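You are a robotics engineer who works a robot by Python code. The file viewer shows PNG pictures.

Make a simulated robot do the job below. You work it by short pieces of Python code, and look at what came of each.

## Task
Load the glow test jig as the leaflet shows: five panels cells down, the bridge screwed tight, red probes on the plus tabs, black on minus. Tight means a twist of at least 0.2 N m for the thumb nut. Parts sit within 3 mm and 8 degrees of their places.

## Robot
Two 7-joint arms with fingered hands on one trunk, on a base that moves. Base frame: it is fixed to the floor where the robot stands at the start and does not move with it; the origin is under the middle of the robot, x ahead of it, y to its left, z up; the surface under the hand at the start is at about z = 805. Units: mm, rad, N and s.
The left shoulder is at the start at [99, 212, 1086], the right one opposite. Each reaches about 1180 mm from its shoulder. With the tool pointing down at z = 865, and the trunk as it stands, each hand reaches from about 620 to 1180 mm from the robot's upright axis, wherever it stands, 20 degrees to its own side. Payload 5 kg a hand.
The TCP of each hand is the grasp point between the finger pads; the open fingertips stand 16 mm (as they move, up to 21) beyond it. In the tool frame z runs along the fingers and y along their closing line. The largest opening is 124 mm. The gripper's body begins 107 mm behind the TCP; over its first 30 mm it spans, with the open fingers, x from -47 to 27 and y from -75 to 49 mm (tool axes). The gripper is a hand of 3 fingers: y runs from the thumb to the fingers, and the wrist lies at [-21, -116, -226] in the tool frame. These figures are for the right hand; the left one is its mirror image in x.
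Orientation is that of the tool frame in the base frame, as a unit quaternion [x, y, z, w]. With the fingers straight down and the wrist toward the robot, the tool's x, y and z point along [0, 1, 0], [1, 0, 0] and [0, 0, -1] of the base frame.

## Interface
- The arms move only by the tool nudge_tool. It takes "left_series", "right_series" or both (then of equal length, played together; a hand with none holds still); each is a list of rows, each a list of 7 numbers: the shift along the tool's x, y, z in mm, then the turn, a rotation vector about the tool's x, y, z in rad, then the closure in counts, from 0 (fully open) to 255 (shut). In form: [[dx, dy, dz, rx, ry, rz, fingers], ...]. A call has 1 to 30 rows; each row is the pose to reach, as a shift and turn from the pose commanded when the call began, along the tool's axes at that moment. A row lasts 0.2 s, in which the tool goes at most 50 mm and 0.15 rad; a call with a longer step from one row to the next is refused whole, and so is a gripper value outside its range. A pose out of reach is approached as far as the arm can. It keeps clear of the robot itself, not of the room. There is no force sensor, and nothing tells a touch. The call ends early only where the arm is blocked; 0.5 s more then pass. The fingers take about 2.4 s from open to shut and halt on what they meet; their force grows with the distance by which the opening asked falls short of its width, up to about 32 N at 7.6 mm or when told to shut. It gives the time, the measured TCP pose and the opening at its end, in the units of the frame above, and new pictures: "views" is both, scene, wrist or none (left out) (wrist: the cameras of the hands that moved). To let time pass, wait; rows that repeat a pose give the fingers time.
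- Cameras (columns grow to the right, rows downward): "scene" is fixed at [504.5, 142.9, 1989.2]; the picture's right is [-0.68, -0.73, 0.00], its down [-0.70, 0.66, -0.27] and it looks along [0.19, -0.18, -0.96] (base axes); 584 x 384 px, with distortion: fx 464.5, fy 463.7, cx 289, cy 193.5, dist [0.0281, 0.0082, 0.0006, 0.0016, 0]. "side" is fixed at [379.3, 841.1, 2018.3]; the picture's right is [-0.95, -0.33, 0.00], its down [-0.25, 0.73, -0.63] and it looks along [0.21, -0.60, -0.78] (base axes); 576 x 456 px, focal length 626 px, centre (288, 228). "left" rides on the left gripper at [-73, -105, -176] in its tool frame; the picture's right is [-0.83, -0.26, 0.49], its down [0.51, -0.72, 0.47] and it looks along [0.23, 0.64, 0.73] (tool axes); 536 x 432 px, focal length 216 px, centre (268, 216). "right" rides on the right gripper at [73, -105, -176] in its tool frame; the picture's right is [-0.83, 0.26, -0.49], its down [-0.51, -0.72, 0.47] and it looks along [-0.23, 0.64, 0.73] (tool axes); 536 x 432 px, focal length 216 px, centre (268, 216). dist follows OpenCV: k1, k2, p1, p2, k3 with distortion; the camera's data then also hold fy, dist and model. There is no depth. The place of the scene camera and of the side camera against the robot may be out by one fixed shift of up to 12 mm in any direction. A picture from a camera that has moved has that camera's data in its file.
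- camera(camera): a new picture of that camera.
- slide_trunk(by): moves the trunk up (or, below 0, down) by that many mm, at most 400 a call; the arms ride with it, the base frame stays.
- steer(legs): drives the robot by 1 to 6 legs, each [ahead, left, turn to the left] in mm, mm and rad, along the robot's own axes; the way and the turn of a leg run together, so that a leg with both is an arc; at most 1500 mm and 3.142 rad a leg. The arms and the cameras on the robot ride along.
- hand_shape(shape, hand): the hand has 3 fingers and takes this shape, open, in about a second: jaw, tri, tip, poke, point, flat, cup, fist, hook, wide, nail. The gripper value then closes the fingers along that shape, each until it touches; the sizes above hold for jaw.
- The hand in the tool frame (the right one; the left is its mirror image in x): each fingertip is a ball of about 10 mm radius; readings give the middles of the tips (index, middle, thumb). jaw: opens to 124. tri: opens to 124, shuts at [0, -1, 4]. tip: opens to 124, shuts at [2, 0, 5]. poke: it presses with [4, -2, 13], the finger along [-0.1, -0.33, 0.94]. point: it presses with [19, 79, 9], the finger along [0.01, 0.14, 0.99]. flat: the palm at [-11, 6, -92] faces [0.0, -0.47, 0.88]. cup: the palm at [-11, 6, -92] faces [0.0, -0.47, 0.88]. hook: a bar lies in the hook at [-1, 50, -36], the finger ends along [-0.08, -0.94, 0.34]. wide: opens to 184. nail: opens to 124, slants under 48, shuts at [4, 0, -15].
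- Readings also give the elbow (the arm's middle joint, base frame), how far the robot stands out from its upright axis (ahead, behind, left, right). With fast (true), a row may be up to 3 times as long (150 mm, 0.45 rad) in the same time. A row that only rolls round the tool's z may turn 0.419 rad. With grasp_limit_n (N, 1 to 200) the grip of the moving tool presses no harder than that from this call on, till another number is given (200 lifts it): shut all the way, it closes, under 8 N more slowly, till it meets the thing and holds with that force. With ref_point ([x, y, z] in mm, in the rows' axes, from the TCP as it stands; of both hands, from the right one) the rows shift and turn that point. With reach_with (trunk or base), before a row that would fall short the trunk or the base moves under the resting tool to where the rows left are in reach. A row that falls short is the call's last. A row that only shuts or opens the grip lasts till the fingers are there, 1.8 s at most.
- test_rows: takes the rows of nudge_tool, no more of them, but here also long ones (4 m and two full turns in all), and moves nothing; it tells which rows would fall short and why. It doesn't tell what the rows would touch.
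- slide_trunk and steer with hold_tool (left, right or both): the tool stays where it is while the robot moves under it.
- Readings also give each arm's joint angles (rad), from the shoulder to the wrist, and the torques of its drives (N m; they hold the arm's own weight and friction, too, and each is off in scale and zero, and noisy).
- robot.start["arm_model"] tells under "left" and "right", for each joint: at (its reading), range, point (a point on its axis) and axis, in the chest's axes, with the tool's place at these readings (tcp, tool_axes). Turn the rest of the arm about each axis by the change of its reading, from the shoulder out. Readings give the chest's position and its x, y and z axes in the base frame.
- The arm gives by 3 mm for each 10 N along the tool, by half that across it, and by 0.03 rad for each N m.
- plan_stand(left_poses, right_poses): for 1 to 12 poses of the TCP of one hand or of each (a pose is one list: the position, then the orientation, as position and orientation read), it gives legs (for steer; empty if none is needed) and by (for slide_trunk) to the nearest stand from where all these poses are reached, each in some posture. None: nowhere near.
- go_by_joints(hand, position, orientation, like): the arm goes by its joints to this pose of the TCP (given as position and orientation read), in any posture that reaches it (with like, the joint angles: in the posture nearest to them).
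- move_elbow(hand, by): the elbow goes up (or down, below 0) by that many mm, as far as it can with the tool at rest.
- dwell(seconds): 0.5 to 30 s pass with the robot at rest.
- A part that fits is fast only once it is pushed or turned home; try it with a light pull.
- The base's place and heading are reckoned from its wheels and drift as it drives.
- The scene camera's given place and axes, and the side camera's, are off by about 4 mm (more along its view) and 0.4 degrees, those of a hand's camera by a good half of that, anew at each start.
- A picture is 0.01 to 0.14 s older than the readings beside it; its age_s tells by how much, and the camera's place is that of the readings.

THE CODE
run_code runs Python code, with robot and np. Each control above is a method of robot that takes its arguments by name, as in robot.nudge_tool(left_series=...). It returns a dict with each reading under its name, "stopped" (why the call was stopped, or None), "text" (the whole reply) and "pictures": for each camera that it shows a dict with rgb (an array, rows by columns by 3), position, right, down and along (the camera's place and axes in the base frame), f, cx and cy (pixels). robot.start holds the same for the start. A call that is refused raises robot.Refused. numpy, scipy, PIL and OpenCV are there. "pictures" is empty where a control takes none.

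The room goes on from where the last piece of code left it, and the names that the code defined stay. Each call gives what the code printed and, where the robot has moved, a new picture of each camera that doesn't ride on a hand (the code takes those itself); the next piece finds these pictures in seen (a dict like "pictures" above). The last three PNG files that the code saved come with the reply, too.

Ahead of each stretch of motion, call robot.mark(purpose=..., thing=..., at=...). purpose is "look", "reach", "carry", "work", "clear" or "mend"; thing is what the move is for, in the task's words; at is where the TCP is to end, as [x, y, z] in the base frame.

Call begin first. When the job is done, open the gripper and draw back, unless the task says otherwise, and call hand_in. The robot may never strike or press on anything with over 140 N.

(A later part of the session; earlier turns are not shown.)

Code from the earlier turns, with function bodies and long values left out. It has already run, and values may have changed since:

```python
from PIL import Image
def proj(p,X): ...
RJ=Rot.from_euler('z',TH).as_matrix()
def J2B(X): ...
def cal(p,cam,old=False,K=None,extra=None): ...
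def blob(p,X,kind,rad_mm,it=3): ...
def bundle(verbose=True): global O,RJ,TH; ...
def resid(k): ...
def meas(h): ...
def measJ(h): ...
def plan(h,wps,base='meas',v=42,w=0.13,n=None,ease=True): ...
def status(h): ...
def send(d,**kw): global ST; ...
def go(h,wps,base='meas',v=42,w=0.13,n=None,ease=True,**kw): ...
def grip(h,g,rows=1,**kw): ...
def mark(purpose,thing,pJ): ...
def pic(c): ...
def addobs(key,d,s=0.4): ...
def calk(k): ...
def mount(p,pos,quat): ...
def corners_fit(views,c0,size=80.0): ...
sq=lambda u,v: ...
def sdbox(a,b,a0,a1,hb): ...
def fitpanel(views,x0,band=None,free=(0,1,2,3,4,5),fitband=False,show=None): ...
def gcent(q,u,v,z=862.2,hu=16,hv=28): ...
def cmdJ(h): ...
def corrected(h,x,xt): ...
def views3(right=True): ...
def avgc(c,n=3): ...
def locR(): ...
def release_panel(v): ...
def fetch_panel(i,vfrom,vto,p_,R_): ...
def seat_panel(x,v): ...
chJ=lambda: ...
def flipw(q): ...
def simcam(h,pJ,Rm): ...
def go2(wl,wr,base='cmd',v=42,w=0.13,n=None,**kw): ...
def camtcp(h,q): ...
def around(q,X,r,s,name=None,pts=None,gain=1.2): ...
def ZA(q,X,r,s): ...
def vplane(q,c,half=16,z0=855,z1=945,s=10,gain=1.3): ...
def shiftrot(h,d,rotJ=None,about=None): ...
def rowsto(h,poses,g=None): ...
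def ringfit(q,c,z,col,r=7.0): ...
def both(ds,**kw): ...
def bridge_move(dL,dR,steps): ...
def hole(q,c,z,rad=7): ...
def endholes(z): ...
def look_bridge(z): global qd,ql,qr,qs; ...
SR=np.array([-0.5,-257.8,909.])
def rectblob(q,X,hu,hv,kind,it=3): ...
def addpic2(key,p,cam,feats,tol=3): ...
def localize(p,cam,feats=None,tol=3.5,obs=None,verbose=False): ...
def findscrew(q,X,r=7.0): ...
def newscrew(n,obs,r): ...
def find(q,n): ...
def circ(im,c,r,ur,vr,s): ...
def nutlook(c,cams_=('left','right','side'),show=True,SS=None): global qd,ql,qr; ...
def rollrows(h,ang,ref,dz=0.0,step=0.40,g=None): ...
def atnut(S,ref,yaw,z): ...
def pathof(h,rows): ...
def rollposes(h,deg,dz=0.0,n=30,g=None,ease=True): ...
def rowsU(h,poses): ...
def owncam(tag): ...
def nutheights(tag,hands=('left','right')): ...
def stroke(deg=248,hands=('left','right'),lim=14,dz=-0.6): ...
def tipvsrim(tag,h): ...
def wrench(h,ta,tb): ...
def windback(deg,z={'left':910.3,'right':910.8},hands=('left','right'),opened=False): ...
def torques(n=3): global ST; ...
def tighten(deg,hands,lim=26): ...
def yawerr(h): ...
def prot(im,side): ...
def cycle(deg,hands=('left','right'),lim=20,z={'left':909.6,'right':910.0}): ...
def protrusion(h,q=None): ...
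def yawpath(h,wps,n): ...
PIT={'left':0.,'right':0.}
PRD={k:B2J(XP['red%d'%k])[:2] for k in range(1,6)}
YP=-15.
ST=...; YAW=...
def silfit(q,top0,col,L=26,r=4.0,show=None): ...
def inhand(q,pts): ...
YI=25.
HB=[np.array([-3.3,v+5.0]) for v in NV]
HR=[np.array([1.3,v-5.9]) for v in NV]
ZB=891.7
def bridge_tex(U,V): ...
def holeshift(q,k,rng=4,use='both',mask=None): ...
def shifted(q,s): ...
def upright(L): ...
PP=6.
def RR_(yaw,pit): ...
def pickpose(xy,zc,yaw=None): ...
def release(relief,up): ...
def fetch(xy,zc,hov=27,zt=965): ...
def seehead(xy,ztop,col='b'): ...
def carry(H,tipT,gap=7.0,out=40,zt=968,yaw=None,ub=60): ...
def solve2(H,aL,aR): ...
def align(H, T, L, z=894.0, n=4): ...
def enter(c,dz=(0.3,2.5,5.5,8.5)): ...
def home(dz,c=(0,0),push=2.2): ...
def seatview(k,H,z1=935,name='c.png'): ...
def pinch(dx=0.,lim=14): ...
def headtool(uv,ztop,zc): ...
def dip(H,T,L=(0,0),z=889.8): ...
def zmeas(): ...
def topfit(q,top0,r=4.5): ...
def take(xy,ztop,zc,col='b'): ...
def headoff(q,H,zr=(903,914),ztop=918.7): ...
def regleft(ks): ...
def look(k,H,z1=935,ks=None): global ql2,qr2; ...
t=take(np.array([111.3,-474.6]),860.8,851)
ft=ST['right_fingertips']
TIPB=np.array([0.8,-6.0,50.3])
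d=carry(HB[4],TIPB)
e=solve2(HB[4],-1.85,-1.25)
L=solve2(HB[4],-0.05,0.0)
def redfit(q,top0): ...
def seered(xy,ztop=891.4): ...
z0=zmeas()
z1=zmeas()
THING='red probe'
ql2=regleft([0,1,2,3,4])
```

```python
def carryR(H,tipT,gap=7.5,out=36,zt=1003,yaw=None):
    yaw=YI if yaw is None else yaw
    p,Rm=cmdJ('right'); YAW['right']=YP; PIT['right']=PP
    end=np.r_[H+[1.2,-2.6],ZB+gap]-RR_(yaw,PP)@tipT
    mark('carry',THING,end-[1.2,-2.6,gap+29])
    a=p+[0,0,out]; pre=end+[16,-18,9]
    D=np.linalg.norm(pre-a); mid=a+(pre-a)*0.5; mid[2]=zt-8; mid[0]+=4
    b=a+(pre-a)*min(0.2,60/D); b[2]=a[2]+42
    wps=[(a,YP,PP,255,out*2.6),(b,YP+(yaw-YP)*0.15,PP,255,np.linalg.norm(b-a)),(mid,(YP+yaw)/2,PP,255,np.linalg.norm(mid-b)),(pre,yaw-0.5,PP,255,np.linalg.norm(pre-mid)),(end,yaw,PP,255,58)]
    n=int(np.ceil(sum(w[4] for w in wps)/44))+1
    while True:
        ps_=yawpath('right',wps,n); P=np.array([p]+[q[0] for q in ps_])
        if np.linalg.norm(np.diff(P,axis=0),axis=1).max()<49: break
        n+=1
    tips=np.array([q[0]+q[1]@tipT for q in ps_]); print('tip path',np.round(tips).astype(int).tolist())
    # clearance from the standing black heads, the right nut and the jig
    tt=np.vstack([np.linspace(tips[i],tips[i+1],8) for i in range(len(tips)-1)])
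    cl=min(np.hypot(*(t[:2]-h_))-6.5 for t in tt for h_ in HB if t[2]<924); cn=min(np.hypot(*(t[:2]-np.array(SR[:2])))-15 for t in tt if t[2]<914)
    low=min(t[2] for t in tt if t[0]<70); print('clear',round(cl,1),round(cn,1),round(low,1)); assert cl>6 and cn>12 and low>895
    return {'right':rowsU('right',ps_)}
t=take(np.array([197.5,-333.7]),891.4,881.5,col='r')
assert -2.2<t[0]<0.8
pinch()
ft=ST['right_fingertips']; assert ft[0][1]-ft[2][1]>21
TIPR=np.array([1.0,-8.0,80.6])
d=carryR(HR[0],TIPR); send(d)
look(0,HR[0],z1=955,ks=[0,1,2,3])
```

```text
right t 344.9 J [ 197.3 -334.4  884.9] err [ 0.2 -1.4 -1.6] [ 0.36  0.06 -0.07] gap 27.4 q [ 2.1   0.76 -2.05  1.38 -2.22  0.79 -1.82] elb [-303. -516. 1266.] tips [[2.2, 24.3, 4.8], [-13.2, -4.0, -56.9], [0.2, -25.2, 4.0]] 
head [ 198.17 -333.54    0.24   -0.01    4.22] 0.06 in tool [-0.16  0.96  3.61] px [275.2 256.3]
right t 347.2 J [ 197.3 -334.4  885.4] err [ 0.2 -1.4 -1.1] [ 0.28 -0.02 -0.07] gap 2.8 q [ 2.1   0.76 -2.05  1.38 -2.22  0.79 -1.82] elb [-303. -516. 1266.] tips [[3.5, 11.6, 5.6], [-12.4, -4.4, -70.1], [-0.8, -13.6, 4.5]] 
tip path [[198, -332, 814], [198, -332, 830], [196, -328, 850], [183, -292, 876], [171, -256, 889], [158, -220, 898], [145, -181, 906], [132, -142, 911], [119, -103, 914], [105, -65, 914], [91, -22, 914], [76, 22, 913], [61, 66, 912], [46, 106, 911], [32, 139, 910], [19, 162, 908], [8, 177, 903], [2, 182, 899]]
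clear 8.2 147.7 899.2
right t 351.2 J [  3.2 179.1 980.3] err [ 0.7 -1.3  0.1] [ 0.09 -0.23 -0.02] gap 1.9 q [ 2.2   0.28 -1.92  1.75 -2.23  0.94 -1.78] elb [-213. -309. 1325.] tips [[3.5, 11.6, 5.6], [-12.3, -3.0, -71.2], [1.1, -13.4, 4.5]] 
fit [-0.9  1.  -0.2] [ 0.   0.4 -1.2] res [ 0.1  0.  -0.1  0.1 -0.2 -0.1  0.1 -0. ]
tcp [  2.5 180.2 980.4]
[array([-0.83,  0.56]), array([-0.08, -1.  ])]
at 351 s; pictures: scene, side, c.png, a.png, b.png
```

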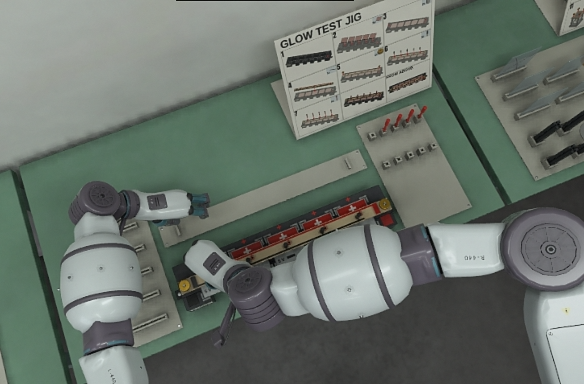

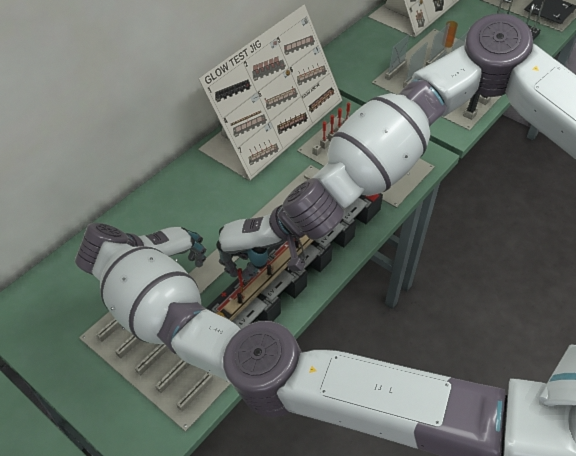

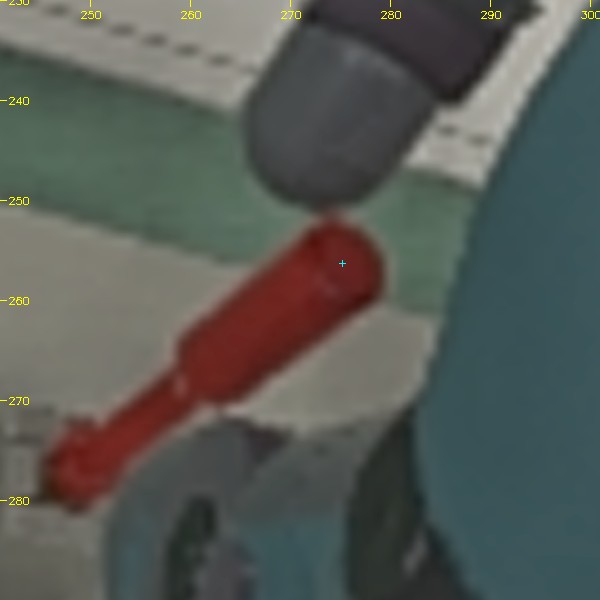

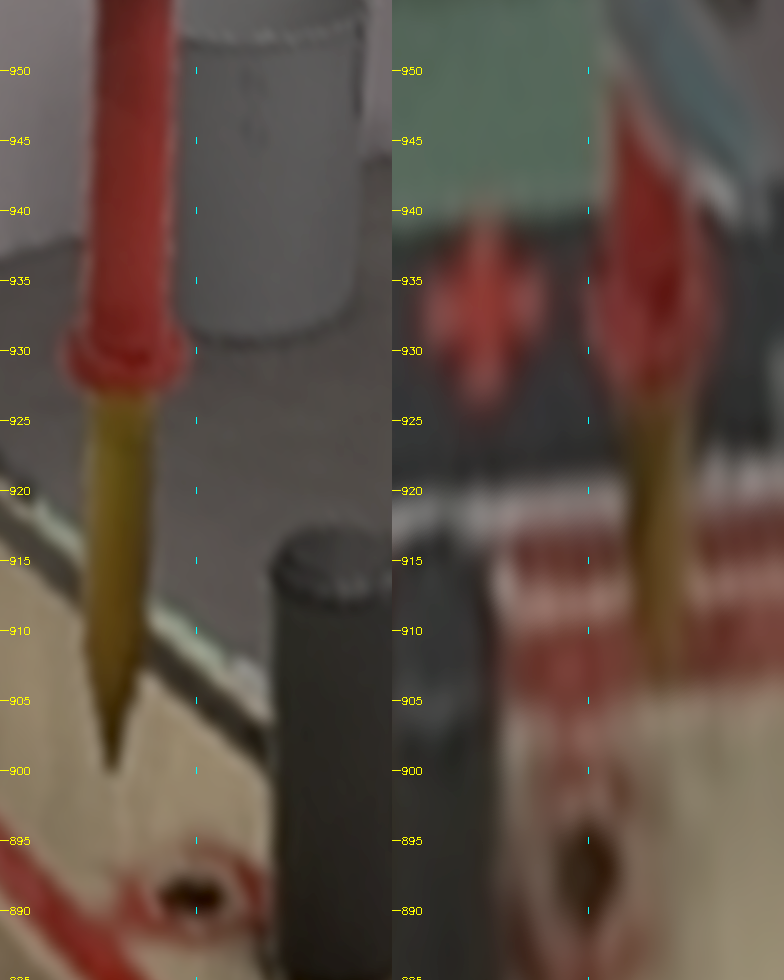

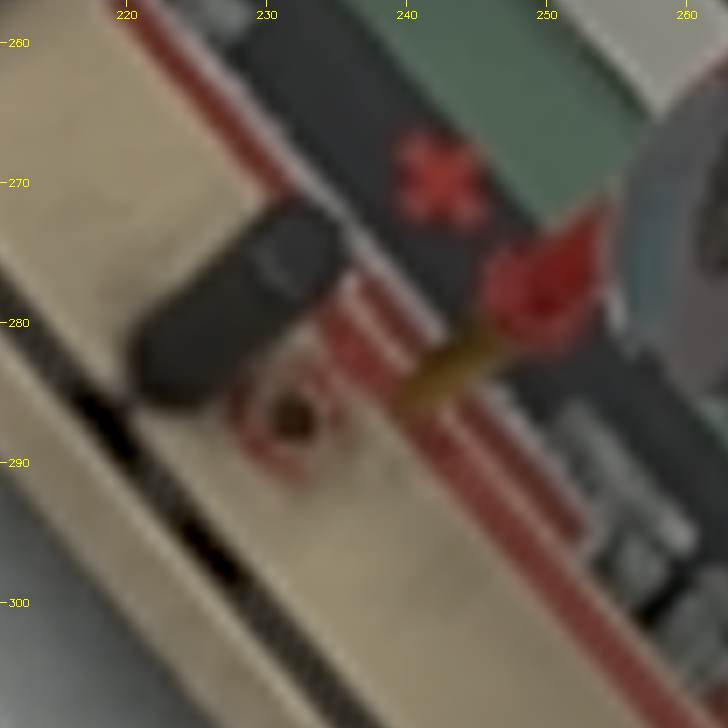

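```python
e=solve2(HR[0],-5.8,5.35); L=solve2(HR[0],-0.034,0.022); print(e,L)
dip(HR[0],np.r_[HR[0]+e,898.6],L)
look(0,HR[0],z1=955,ks=[0,1,2,3])
```

```text
[ 3.22 -5.61] [ 0.02 -0.02]
err [ 0.4 -0.8  0.2] move [-3.   5.2 -8.7]
right t 352.6 J [  2.5 183.8 972.3] err [0.9 0.2 0.8] [ 0.04  0.04 -0.08] gap 1.9 q [ 2.18  0.28 -1.91  1.74 -2.21  0.92 -1.78] elb [-212. -313. 1317.] tips [[3.5, 11.6, 5.6], [-12.3, -3.0, -71.2], [1.1, -13.4, 4.5]] 
fit [-1.1  1.  -0.1] [ 0.3  0.4 -1. ] res [ 0.1  0.  -0.3  0.2 -0.1 -0.3  0.1  0.1]
tcp [  2.  184.1 971.6]
[array([-0.83,  0.56]), array([-0.08, -1.  ])]
at 353 s; pictures: scene, side, a.png, b.png
```

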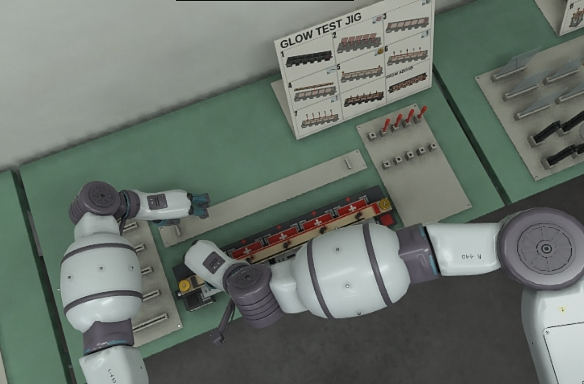

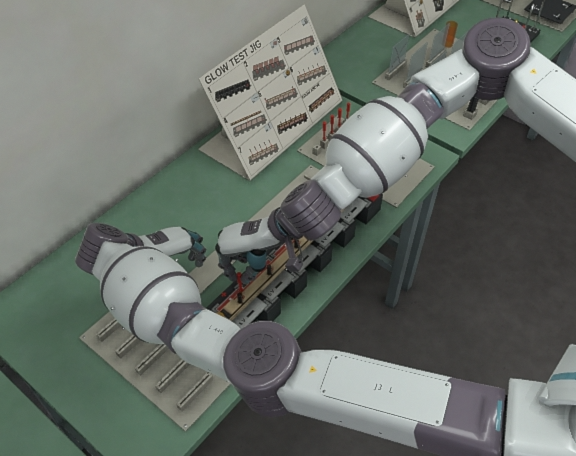

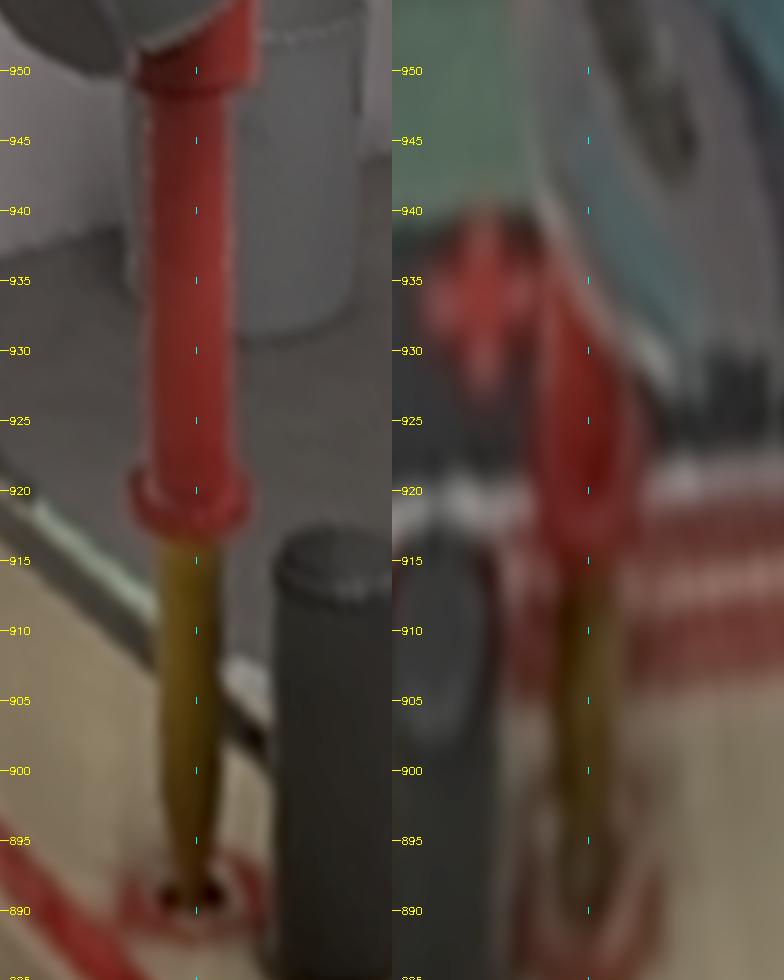

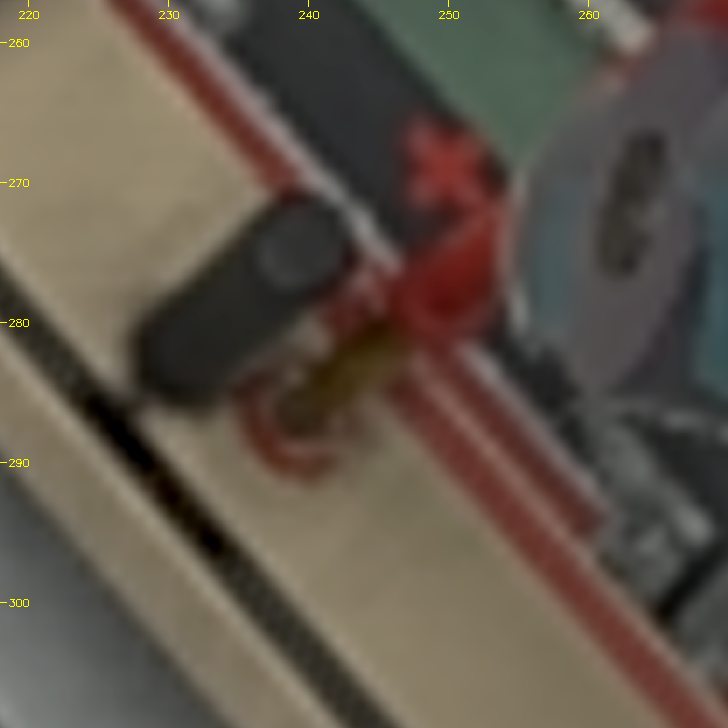

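```python
z0=zmeas(); home(27.4,(0.3,0.0),push=2.2); z1=zmeas(); print('went',z0-z1)
look(0,HR[0],z1=955,ks=[1,2,3])
```

```text
right t 354.5 J [  2.6 183.8 943.3] err [0.8 0.2 1.4] [ 0.09 -0.11 -0.01] gap 3.0 q [ 2.17  0.28 -1.94  1.73 -2.26  0.9  -1.75] elb [-210. -305. 1301.] tips [[3.0, 11.3, 5.5], [-12.3, -3.0, -71.2], [0.6, -12.4, 4.1]] 
wrench [-0.6  1.  -2.4] camtcp [  1.1 184.1 944.1] cmd [  1.8 183.6 941.9]
went 28.10907551747846
fit [-0.9  1.4 -0.1] [-0.5  0.7 -0.9] res [-0.1 -0.  -0.2  0.4  0.2 -0.4]
tcp [  1.7 184.3 943.5]
[array([-0.83,  0.56]), array([-0.08, -1.  ])]
at 354 s; pictures: scene, side, a.png, b.png
```

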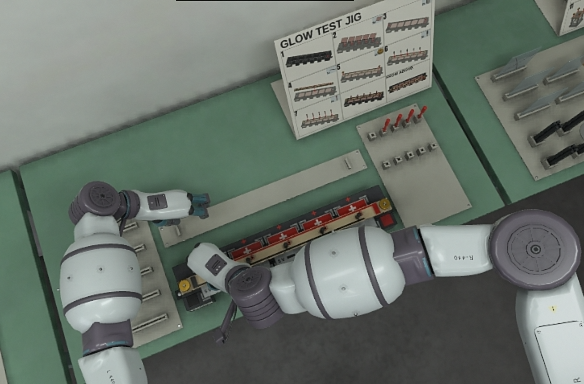

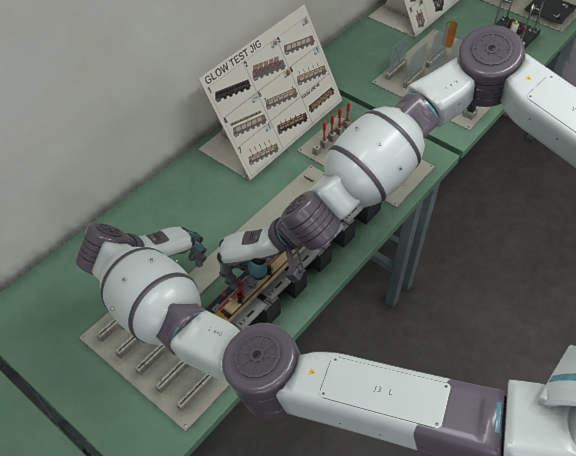

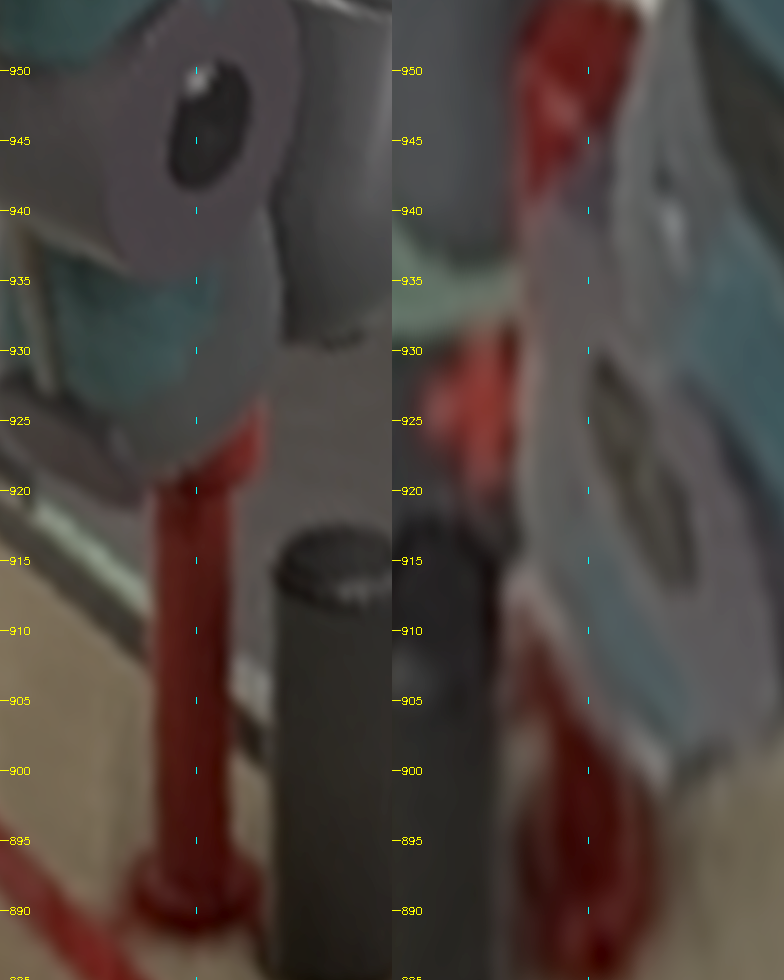

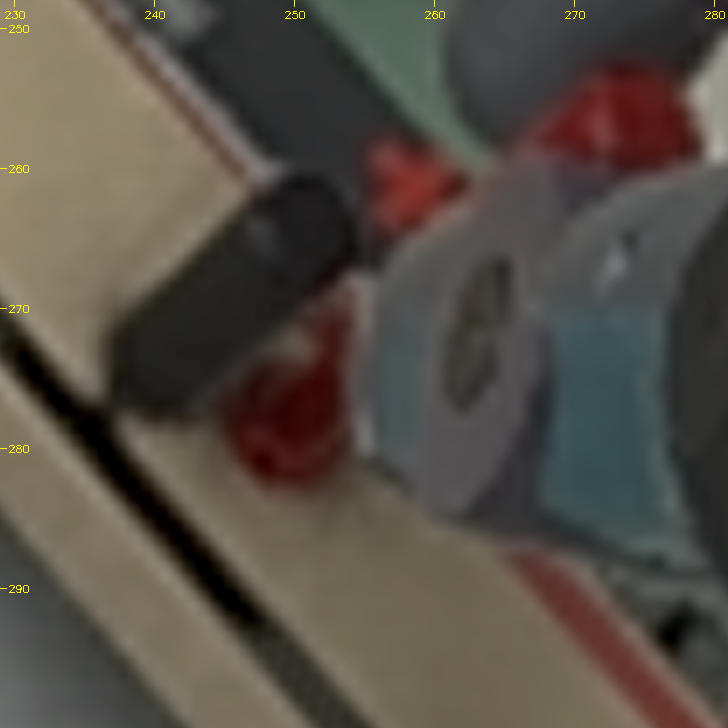

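```python
release(0.5,40)
fetch(PRD[2]+[0.4,-0.2],881.5,zt=988)
x=seered(PRD[2])
def seats():
    global ql2
    ql2=regleft([1,2,3]); Image.fromarray(np.hstack([vplane(ql2,(HB[k]+HR[k])/2,16,885,958,8)[0] for k in range(5)])).save('c.png')
seats()
```

```text
right t 357.4 J [  1.2 183.4 982.1] err [-0.6 -0.2 -0.3] [ 0.04  0.04 -0.08] gap 30.1 q [ 2.21  0.29 -1.91  1.74 -2.19  0.92 -1.79] elb [-209. -311. 1327.] tips [[1.8, 24.8, 4.4], [-13.3, -4.3, -57.5], [0.3, -27.0, 3.8]] 
right t 361.3 J [ 201.5 -367.1  912.1] err [ 0.2  0.8 -1.4] [0.18 0.06 0.18] gap 30.1 q [ 2.15  0.79 -2.06  1.36 -2.14  0.77 -1.92] elb [-317. -528. 1280.] tips [[1.8, 24.8, 4.4], [-13.3, -4.3, -57.5], [0.3, -27.0, 3.8]] 
head [ 202.02 -367.77    0.7    -0.7     4.34] 0.07 tcp [ 201.9 -367.6  912.3] cmd [ 201.2 -367.9  913.5]
1 -1.8 9.4 0.24
2 -1.85 9.1 0.11
3 -1.9 9.0 0.23
fit [-0.8  1.2 -0.1] [ 0.2  0.4 -1.1] res [-0.1  0.3 -0.1 -0.4  0.1  0.1]
at 361 s; pictures: scene, side, a.png, c.png
```

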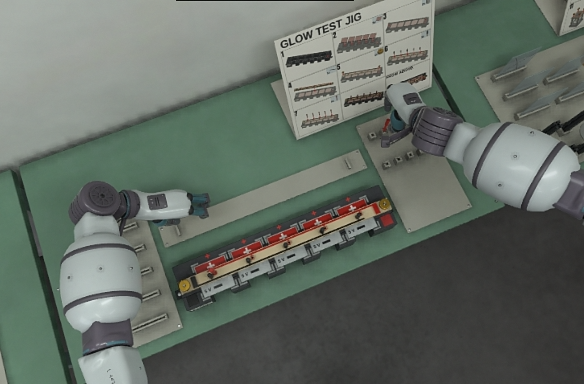

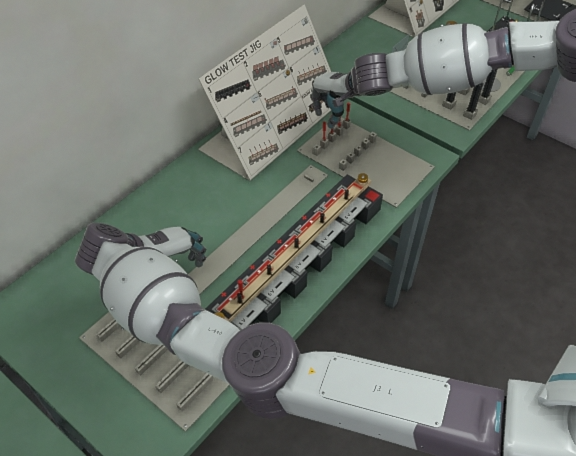

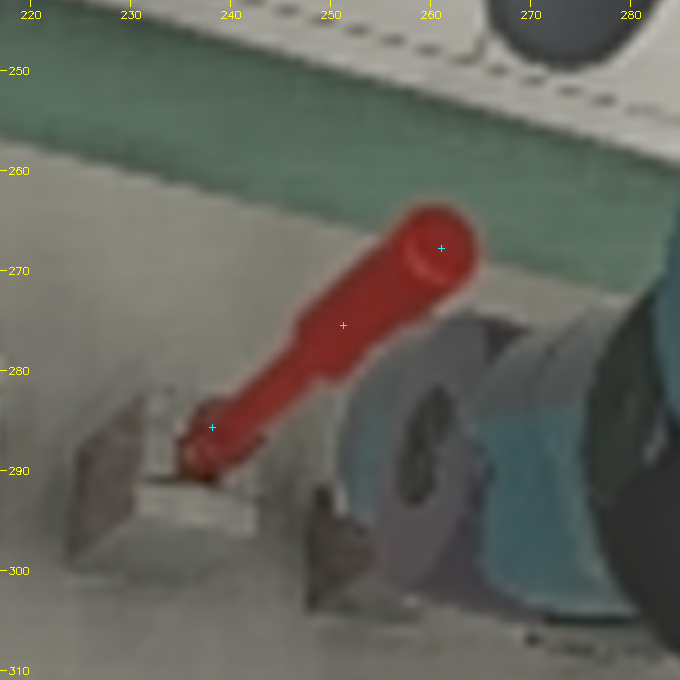

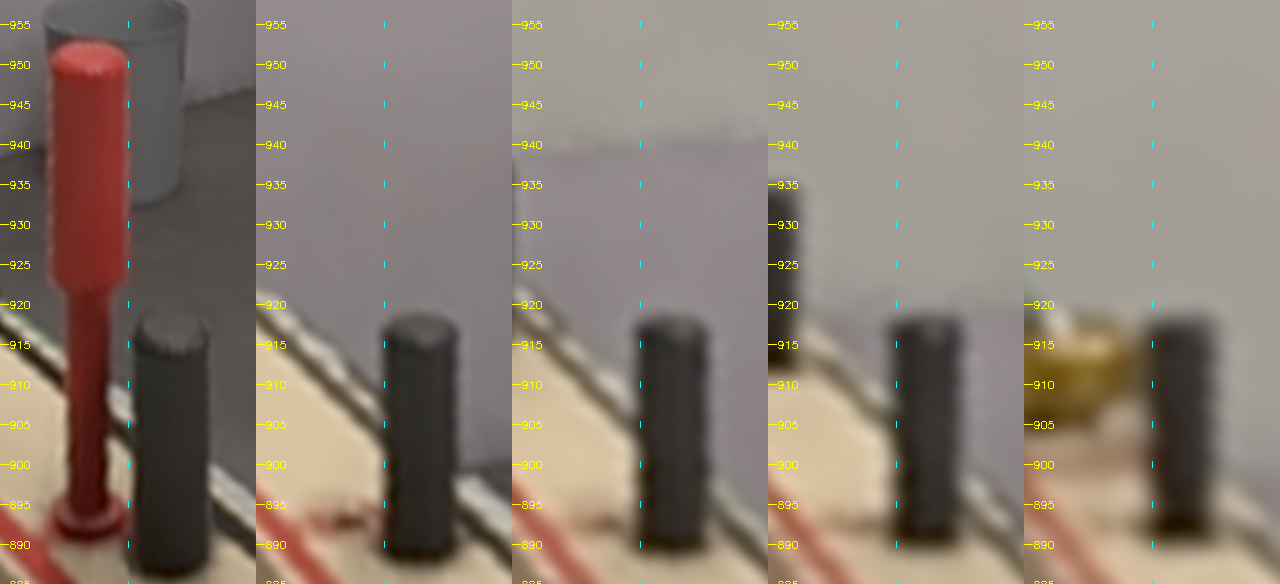

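```python
t=take(np.array([201.7,-367.9]),891.4,881.5,col='r')
assert -2.2<t[0]<0.8
pinch()
ft=ST['right_fingertips']; assert ft[0][1]-ft[2][1]>21
TIPR=np.array([0.5,-8.5,80.8])
d=carryR(HR[1],TIPR); send(d)
look(1,HR[1],z1=955,ks=[0,2,3])
```

```text
right t 362.4 J [ 202.6 -368.3  884.4] err [ 1.2 -1.1 -2.1] [0.18 0.06 0.18] gap 26.6 q [ 2.11  0.78 -2.06  1.34 -2.18  0.74 -1.89] elb [-309. -520. 1264.] tips [[0.8, 23.9, 4.9], [-13.3, -4.3, -57.5], [0.2, -24.9, 4.0]] 
head [ 201.4  -368.51   -0.28   -0.22    4.2 ] 0.06 in tool [-0.98 -0.43  3.79] px [275.4 257.8]
right t 364.6 J [ 202.4 -368.5  884.6] err [ 1.1 -1.3 -1.9] [0.18 0.06 0.18] gap 2.9 q [ 2.11  0.78 -2.06  1.34 -2.18  0.74 -1.89] elb [-308. -525. 1262.] tips [[3.0, 11.6, 5.7], [-12.9, -3.8, -70.3], [0.1, -14.0, 4.2]] 
tip path [[201, -367, 814], [201, -367, 829], [200, -364, 848], [186, -331, 874], [172, -296, 889], [158, -261, 899], [144, -224, 907], [129, -186, 912], [114, -150, 914], [98, -111, 914], [82, -69, 913], [65, -27, 912], [48, 12, 911], [33, 45, 910], [19, 68, 908], [8, 82, 903], [3, 86, 899]]
clear 8.2 131.7 899.2
right t 368.6 J [  2.7  87.7 980.5] err [-0.   1.6  0.1] [0.35 0.4  0.01] gap 3.7 q [ 2.25  0.47 -1.96  1.87 -2.22  0.89 -1.83] elb [-237. -395. 1332.] tips [[3.0, 11.6, 5.7], [-12.2, -2.6, -71.9], [0.2, -14.3, 3.5]] 
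fit [-0.4  0.4  0.3] [-0.4  0.5 -0.1] res [ 0.   0.  -0.2  0.1  0.2 -0.1]
tcp [  3.9  87.3 980.6]
[array([-0.92,  0.38]), array([-0.09, -1.  ])]
at 369 s; pictures: scene, side, c.png, a.png, b.png
```

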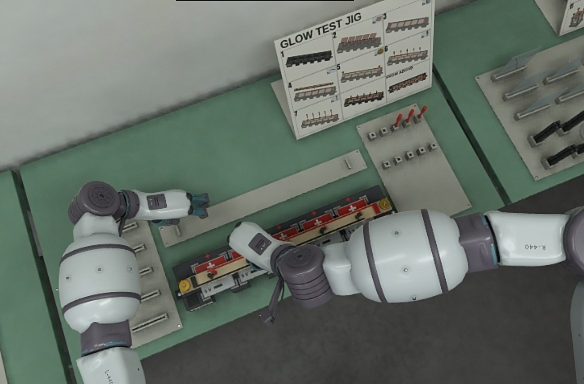

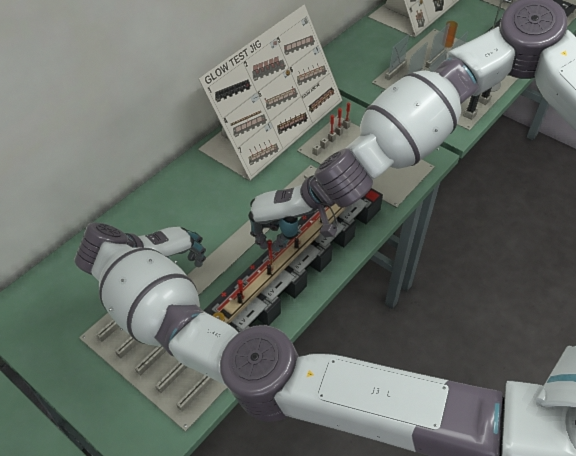

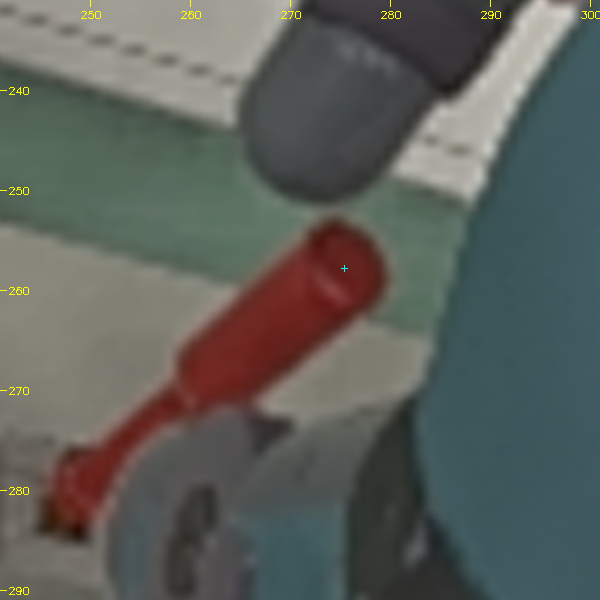

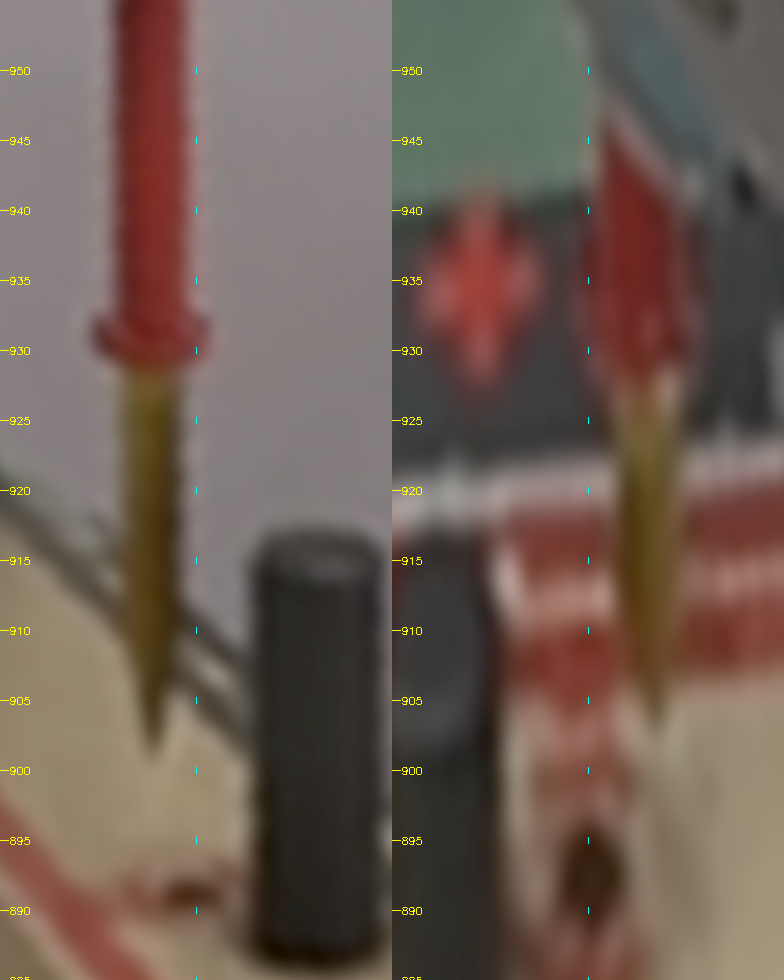

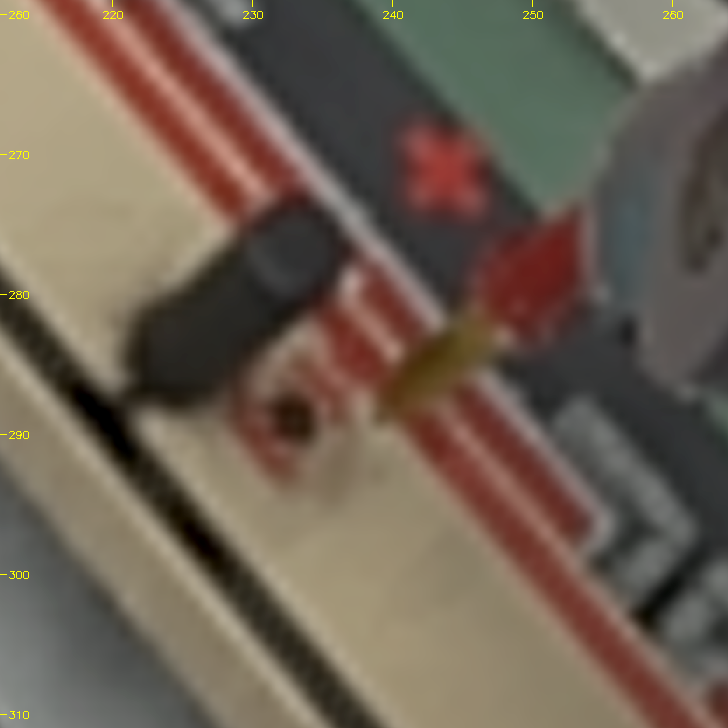

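```python
e=solve2(HR[1],-2.8,4.55); L=solve2(HR[1],0.003,0.028); print(e,L)
dip(HR[1],np.r_[HR[1]+e,899.9],L)
look(1,HR[1],z1=955,ks=[0,2,3])
```

```text
[ 1.09 -4.66] [-0.01 -0.03]
err [0.6 1.5 0.1] move [ -0.8   5.5 -10. ]
right t 369.9 J [  0.9  89.  970.4] err [ 0.1 -0.5 -0. ] [ 0.09  0.09 -0.19] gap 3.7 q [ 2.22  0.48 -1.95  1.88 -2.29  0.88 -1.79] elb [-238. -397. 1316.] tips [[3.0, 11.6, 5.7], [-12.2, -2.6, -71.9], [0.2, -14.3, 3.5]] 
fit [ 0.   0.1 -1. ] [ 0.9 -0.8 -0.6] res [ 0.  -0.   0.   0.2 -0.  -0.1]
tcp [  1.1  90.  970.2]
[array([-0.92,  0.39]), array([-0.08, -1.  ])]
at 370 s; pictures: scene, side, a.png, b.png
```

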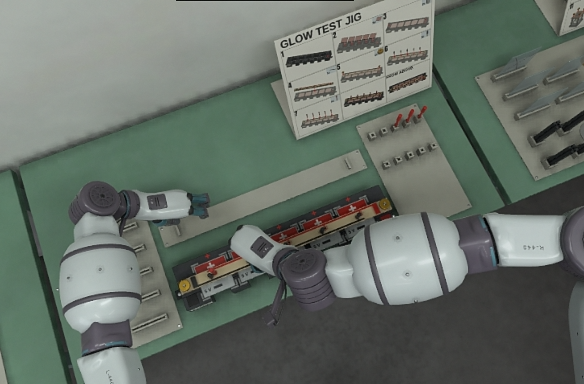

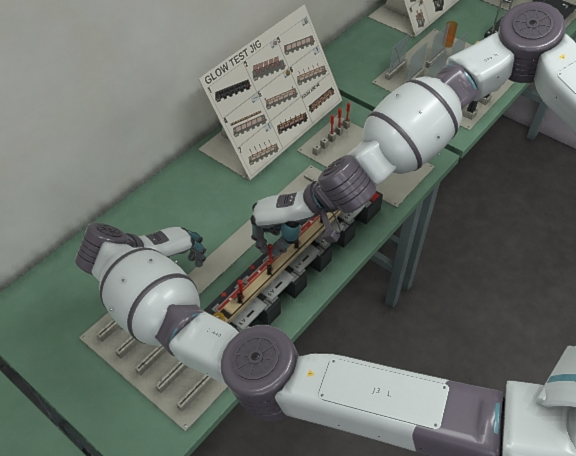

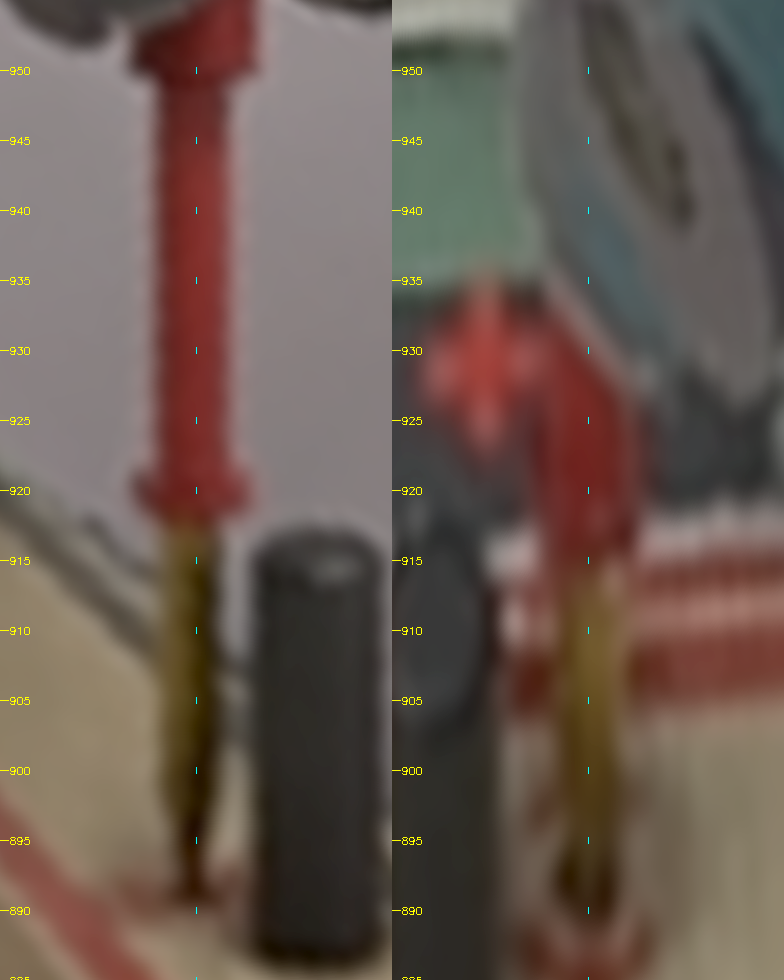

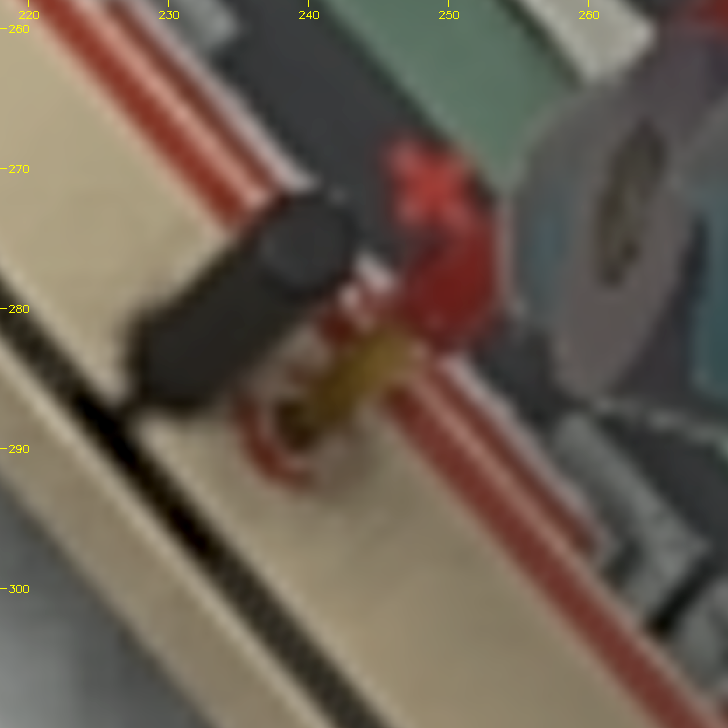

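```python
z0=zmeas(); home(27.9,(0.0,0.0),push=2.2); z1=zmeas(); print('went',z0-z1)
assert z0-z1>26.3
release(0.5,41)
fetch(PRD[3]+[0.3,0.0],881.5,zt=988)
x=seered(PRD[3]); seats()
```

```text
right t 371.8 J [  0.8  90.1 942.4] err [0.  0.7 2.1] [ 0.29  0.   -0.02] gap 3.6 q [ 2.17  0.47 -1.96  1.87 -2.35  0.87 -1.77] elb [-233. -397. 1299.] tips [[3.3, 10.1, 6.0], [-13.0, -3.0, -71.4], [-0.1, -13.3, 2.3]] 
wrench [-3.4 -4.3 -0.9] camtcp [  0.   90.5 940.8] cmd [  0.8  89.4 940.3]
went 28.741741313816874
right t 374.5 J [ -0.2  89.1 981. ] err [-1.  -0.3 -0.8] [ 0.14 -0.06 -0.03] gap 34.0 q [ 2.23  0.48 -1.95  1.89 -2.28  0.88 -1.8 ] elb [-238. -400. 1327.] tips [[1.3, 25.2, 5.1], [-12.6, -3.8, -57.1], [-0.5, -26.1, 3.1]] 
right t 378.0 J [ 202.5 -403.7  912.8] err [ 1.3 -1.6 -0.7] [ 0.11 -0.03  0.08] gap 34.0 q [ 2.15  0.83 -2.06  1.33 -2.11  0.74 -1.99] elb [-327. -542. 1277.] tips [[1.3, 25.2, 5.1], [-12.6, -3.8, -57.1], [-0.5, -26.1, 3.1]] 
head [ 202.65 -403.96    0.4    -0.18    4.04] 0.07 tcp [ 202.  -401.6  913.2] cmd [ 201.2 -402.1  913.5]
1 -3.35 15.7 1.43
2 -0.15 9.1 1.6
3 -0.2 9.0 1.92
fit [-0.5  6.6  1. ] [ 4.4  0.  10.1] res [-5.2 -0.4  6.9 -0.2 -2.   0.5]
at 378 s; pictures: scene, side, a.png, c.png
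```

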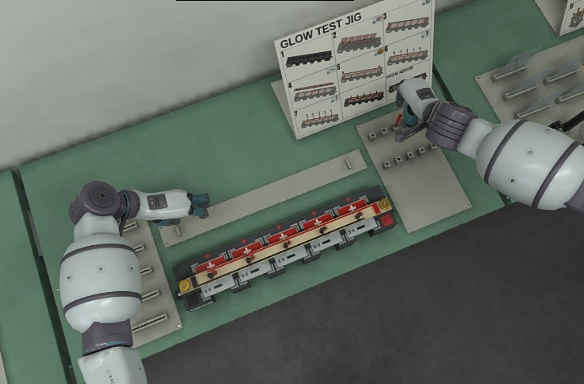

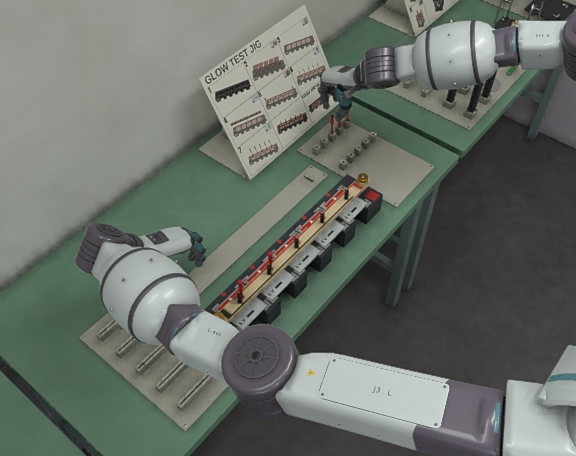

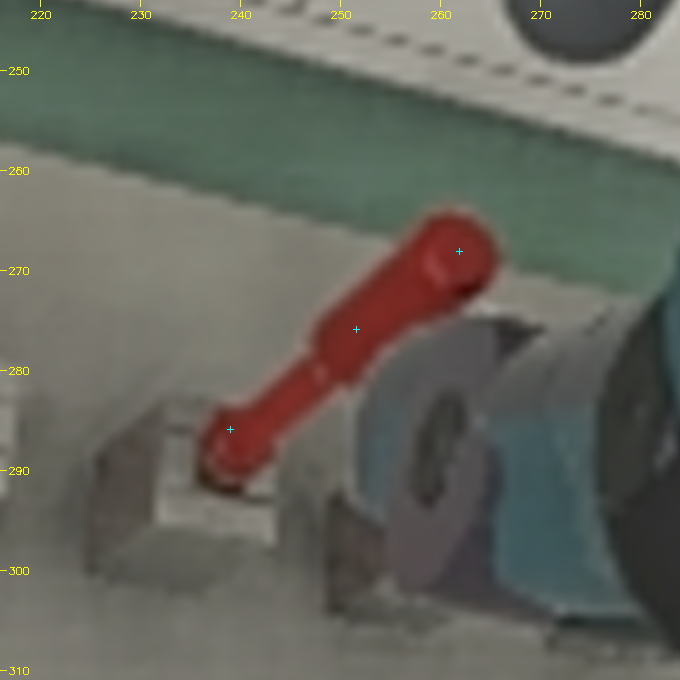

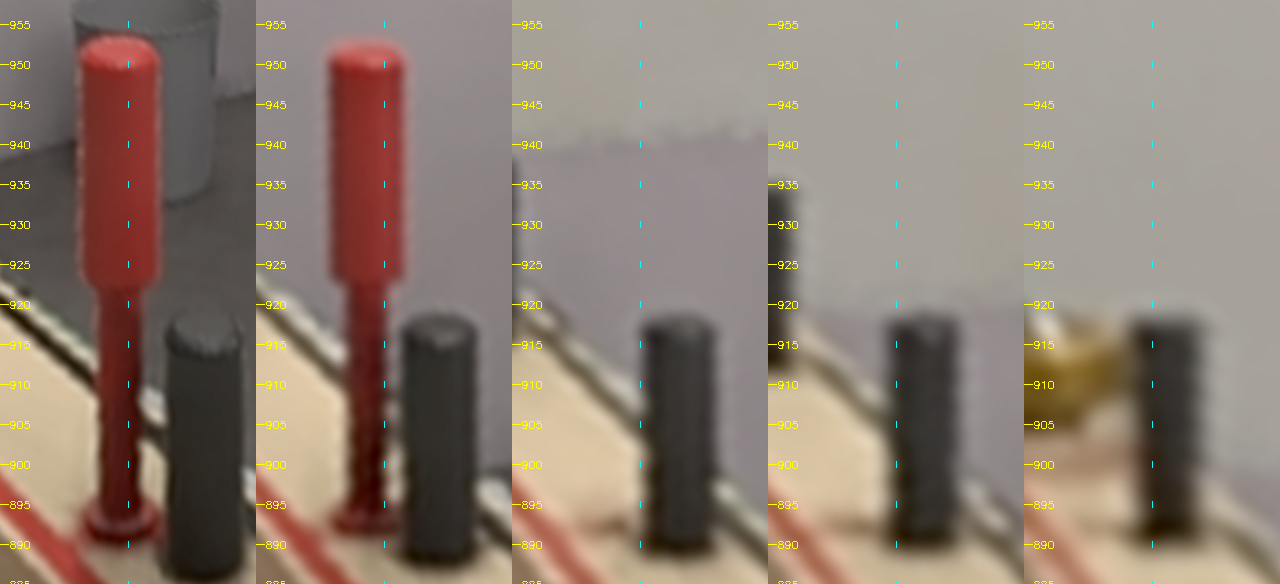

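```python
WN=[9.45,9.4,9.1,9.0,8.5]
_headoff=headoff if '_headoff' not in globals() else _headoff
def headoff(q,H,zr=(903,914),ztop=918.7):
    c,w,dz,ex=_headoff(q,H,zr,ztop); k=int(np.argmin([abs(H[1]-h_[1]) for h_ in HB]))
    if abs(w-WN[k])>0.45: c=c+w/2-WN[k]/2
    return c,w,dz,ex
ql2=regleft([0,1,2,3,4])
t=take(np.array([202.0,-403.4]),891.4,881.5,col='r')
assert -2.2<t[0]<0.8
pinch()
ft=ST['right_fingertips']; assert ft[0][1]-ft[2][1]>21
TIPR=np.array([-0.3,-9.5,80.3])
d=carryR(HR[2],TIPR); send(d)
look(2,HR[2],z1=955,ks=[0,1,3])
```

```text
0 -0.1 9.4 -3.34
1 -0.2 15.7 1.43
2 -0.15 9.1 1.6
3 -0.2 9.0 1.92
4 -0.05 8.1 1.68
fit [-0.4 -0.1 -1.3] [ 0.8 -0.8  0.4] res [ 0.2 -0.  -0.2 -0.1  0.   0.  -0.4  0.9  0.4 -0.6]
right t 379.1 J [ 201.1 -401.9  885.3] err [-0.6  0.8 -1.2] [ 0.11 -0.03  0.08] gap 27.3 q [ 2.12  0.81 -2.08  1.31 -2.15  0.7  -1.95] elb [-322. -539. 1265.] tips [[1.9, 23.8, 4.7], [-13.2, -3.9, -57.1], [-0.2, -25.3, 3.5]] 
head [ 201.54 -403.3    -0.34   -0.36    4.21] 0.05 in tool [-1.03  0.45  4.57] px [275.2 257.3]
right t 381.4 J [ 201.  -401.8  885.3] err [-0.6  0.9 -1.2] [0.02 0.04 0.07] gap 5.4 q [ 2.12  0.81 -2.08  1.31 -2.15  0.7  -1.95] elb [-322. -539. 1265.] tips [[3.0, 9.6, 4.8], [-13.3, -5.0, -68.4], [0.3, -14.9, 2.3]] 
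tip path [[201, -403, 815], [201, -403, 831], [198, -397, 852], [180, -361, 878], [164, -326, 892], [148, -290, 903], [131, -252, 911], [113, -214, 914], [94, -174, 914], [74, -131, 913], [54, -90, 912], [36, -54, 910], [20, -28, 908], [8, -13, 903], [2, -8, 899]]
clear 8.2 107.4 899.2
right t 385.0 J [  4.2  -7.8 979.1] err [ 0.9 -0.1 -1. ] [ 0.08  0.03 -0.18] gap 6.5 q [ 2.25  0.65 -1.99  1.95 -2.24  0.83 -1.93] elb [-281. -473. 1333.] tips [[3.0, 9.6, 4.8], [-11.9, -3.0, -72.4], [0.9, -14.1, 3.7]] 
fit [-0.3 -0.1 -0.9] [ 1.1 -0.8 -0.4] res [ 0.2 -0.  -0.3  0.   0.1  0.1]
tcp [  3.   -8.  979.4]
[array([-0.96,  0.29]), array([-0.09, -1.  ])]
at 385 s; pictures: scene, side, c.png, a.png, b.png
```

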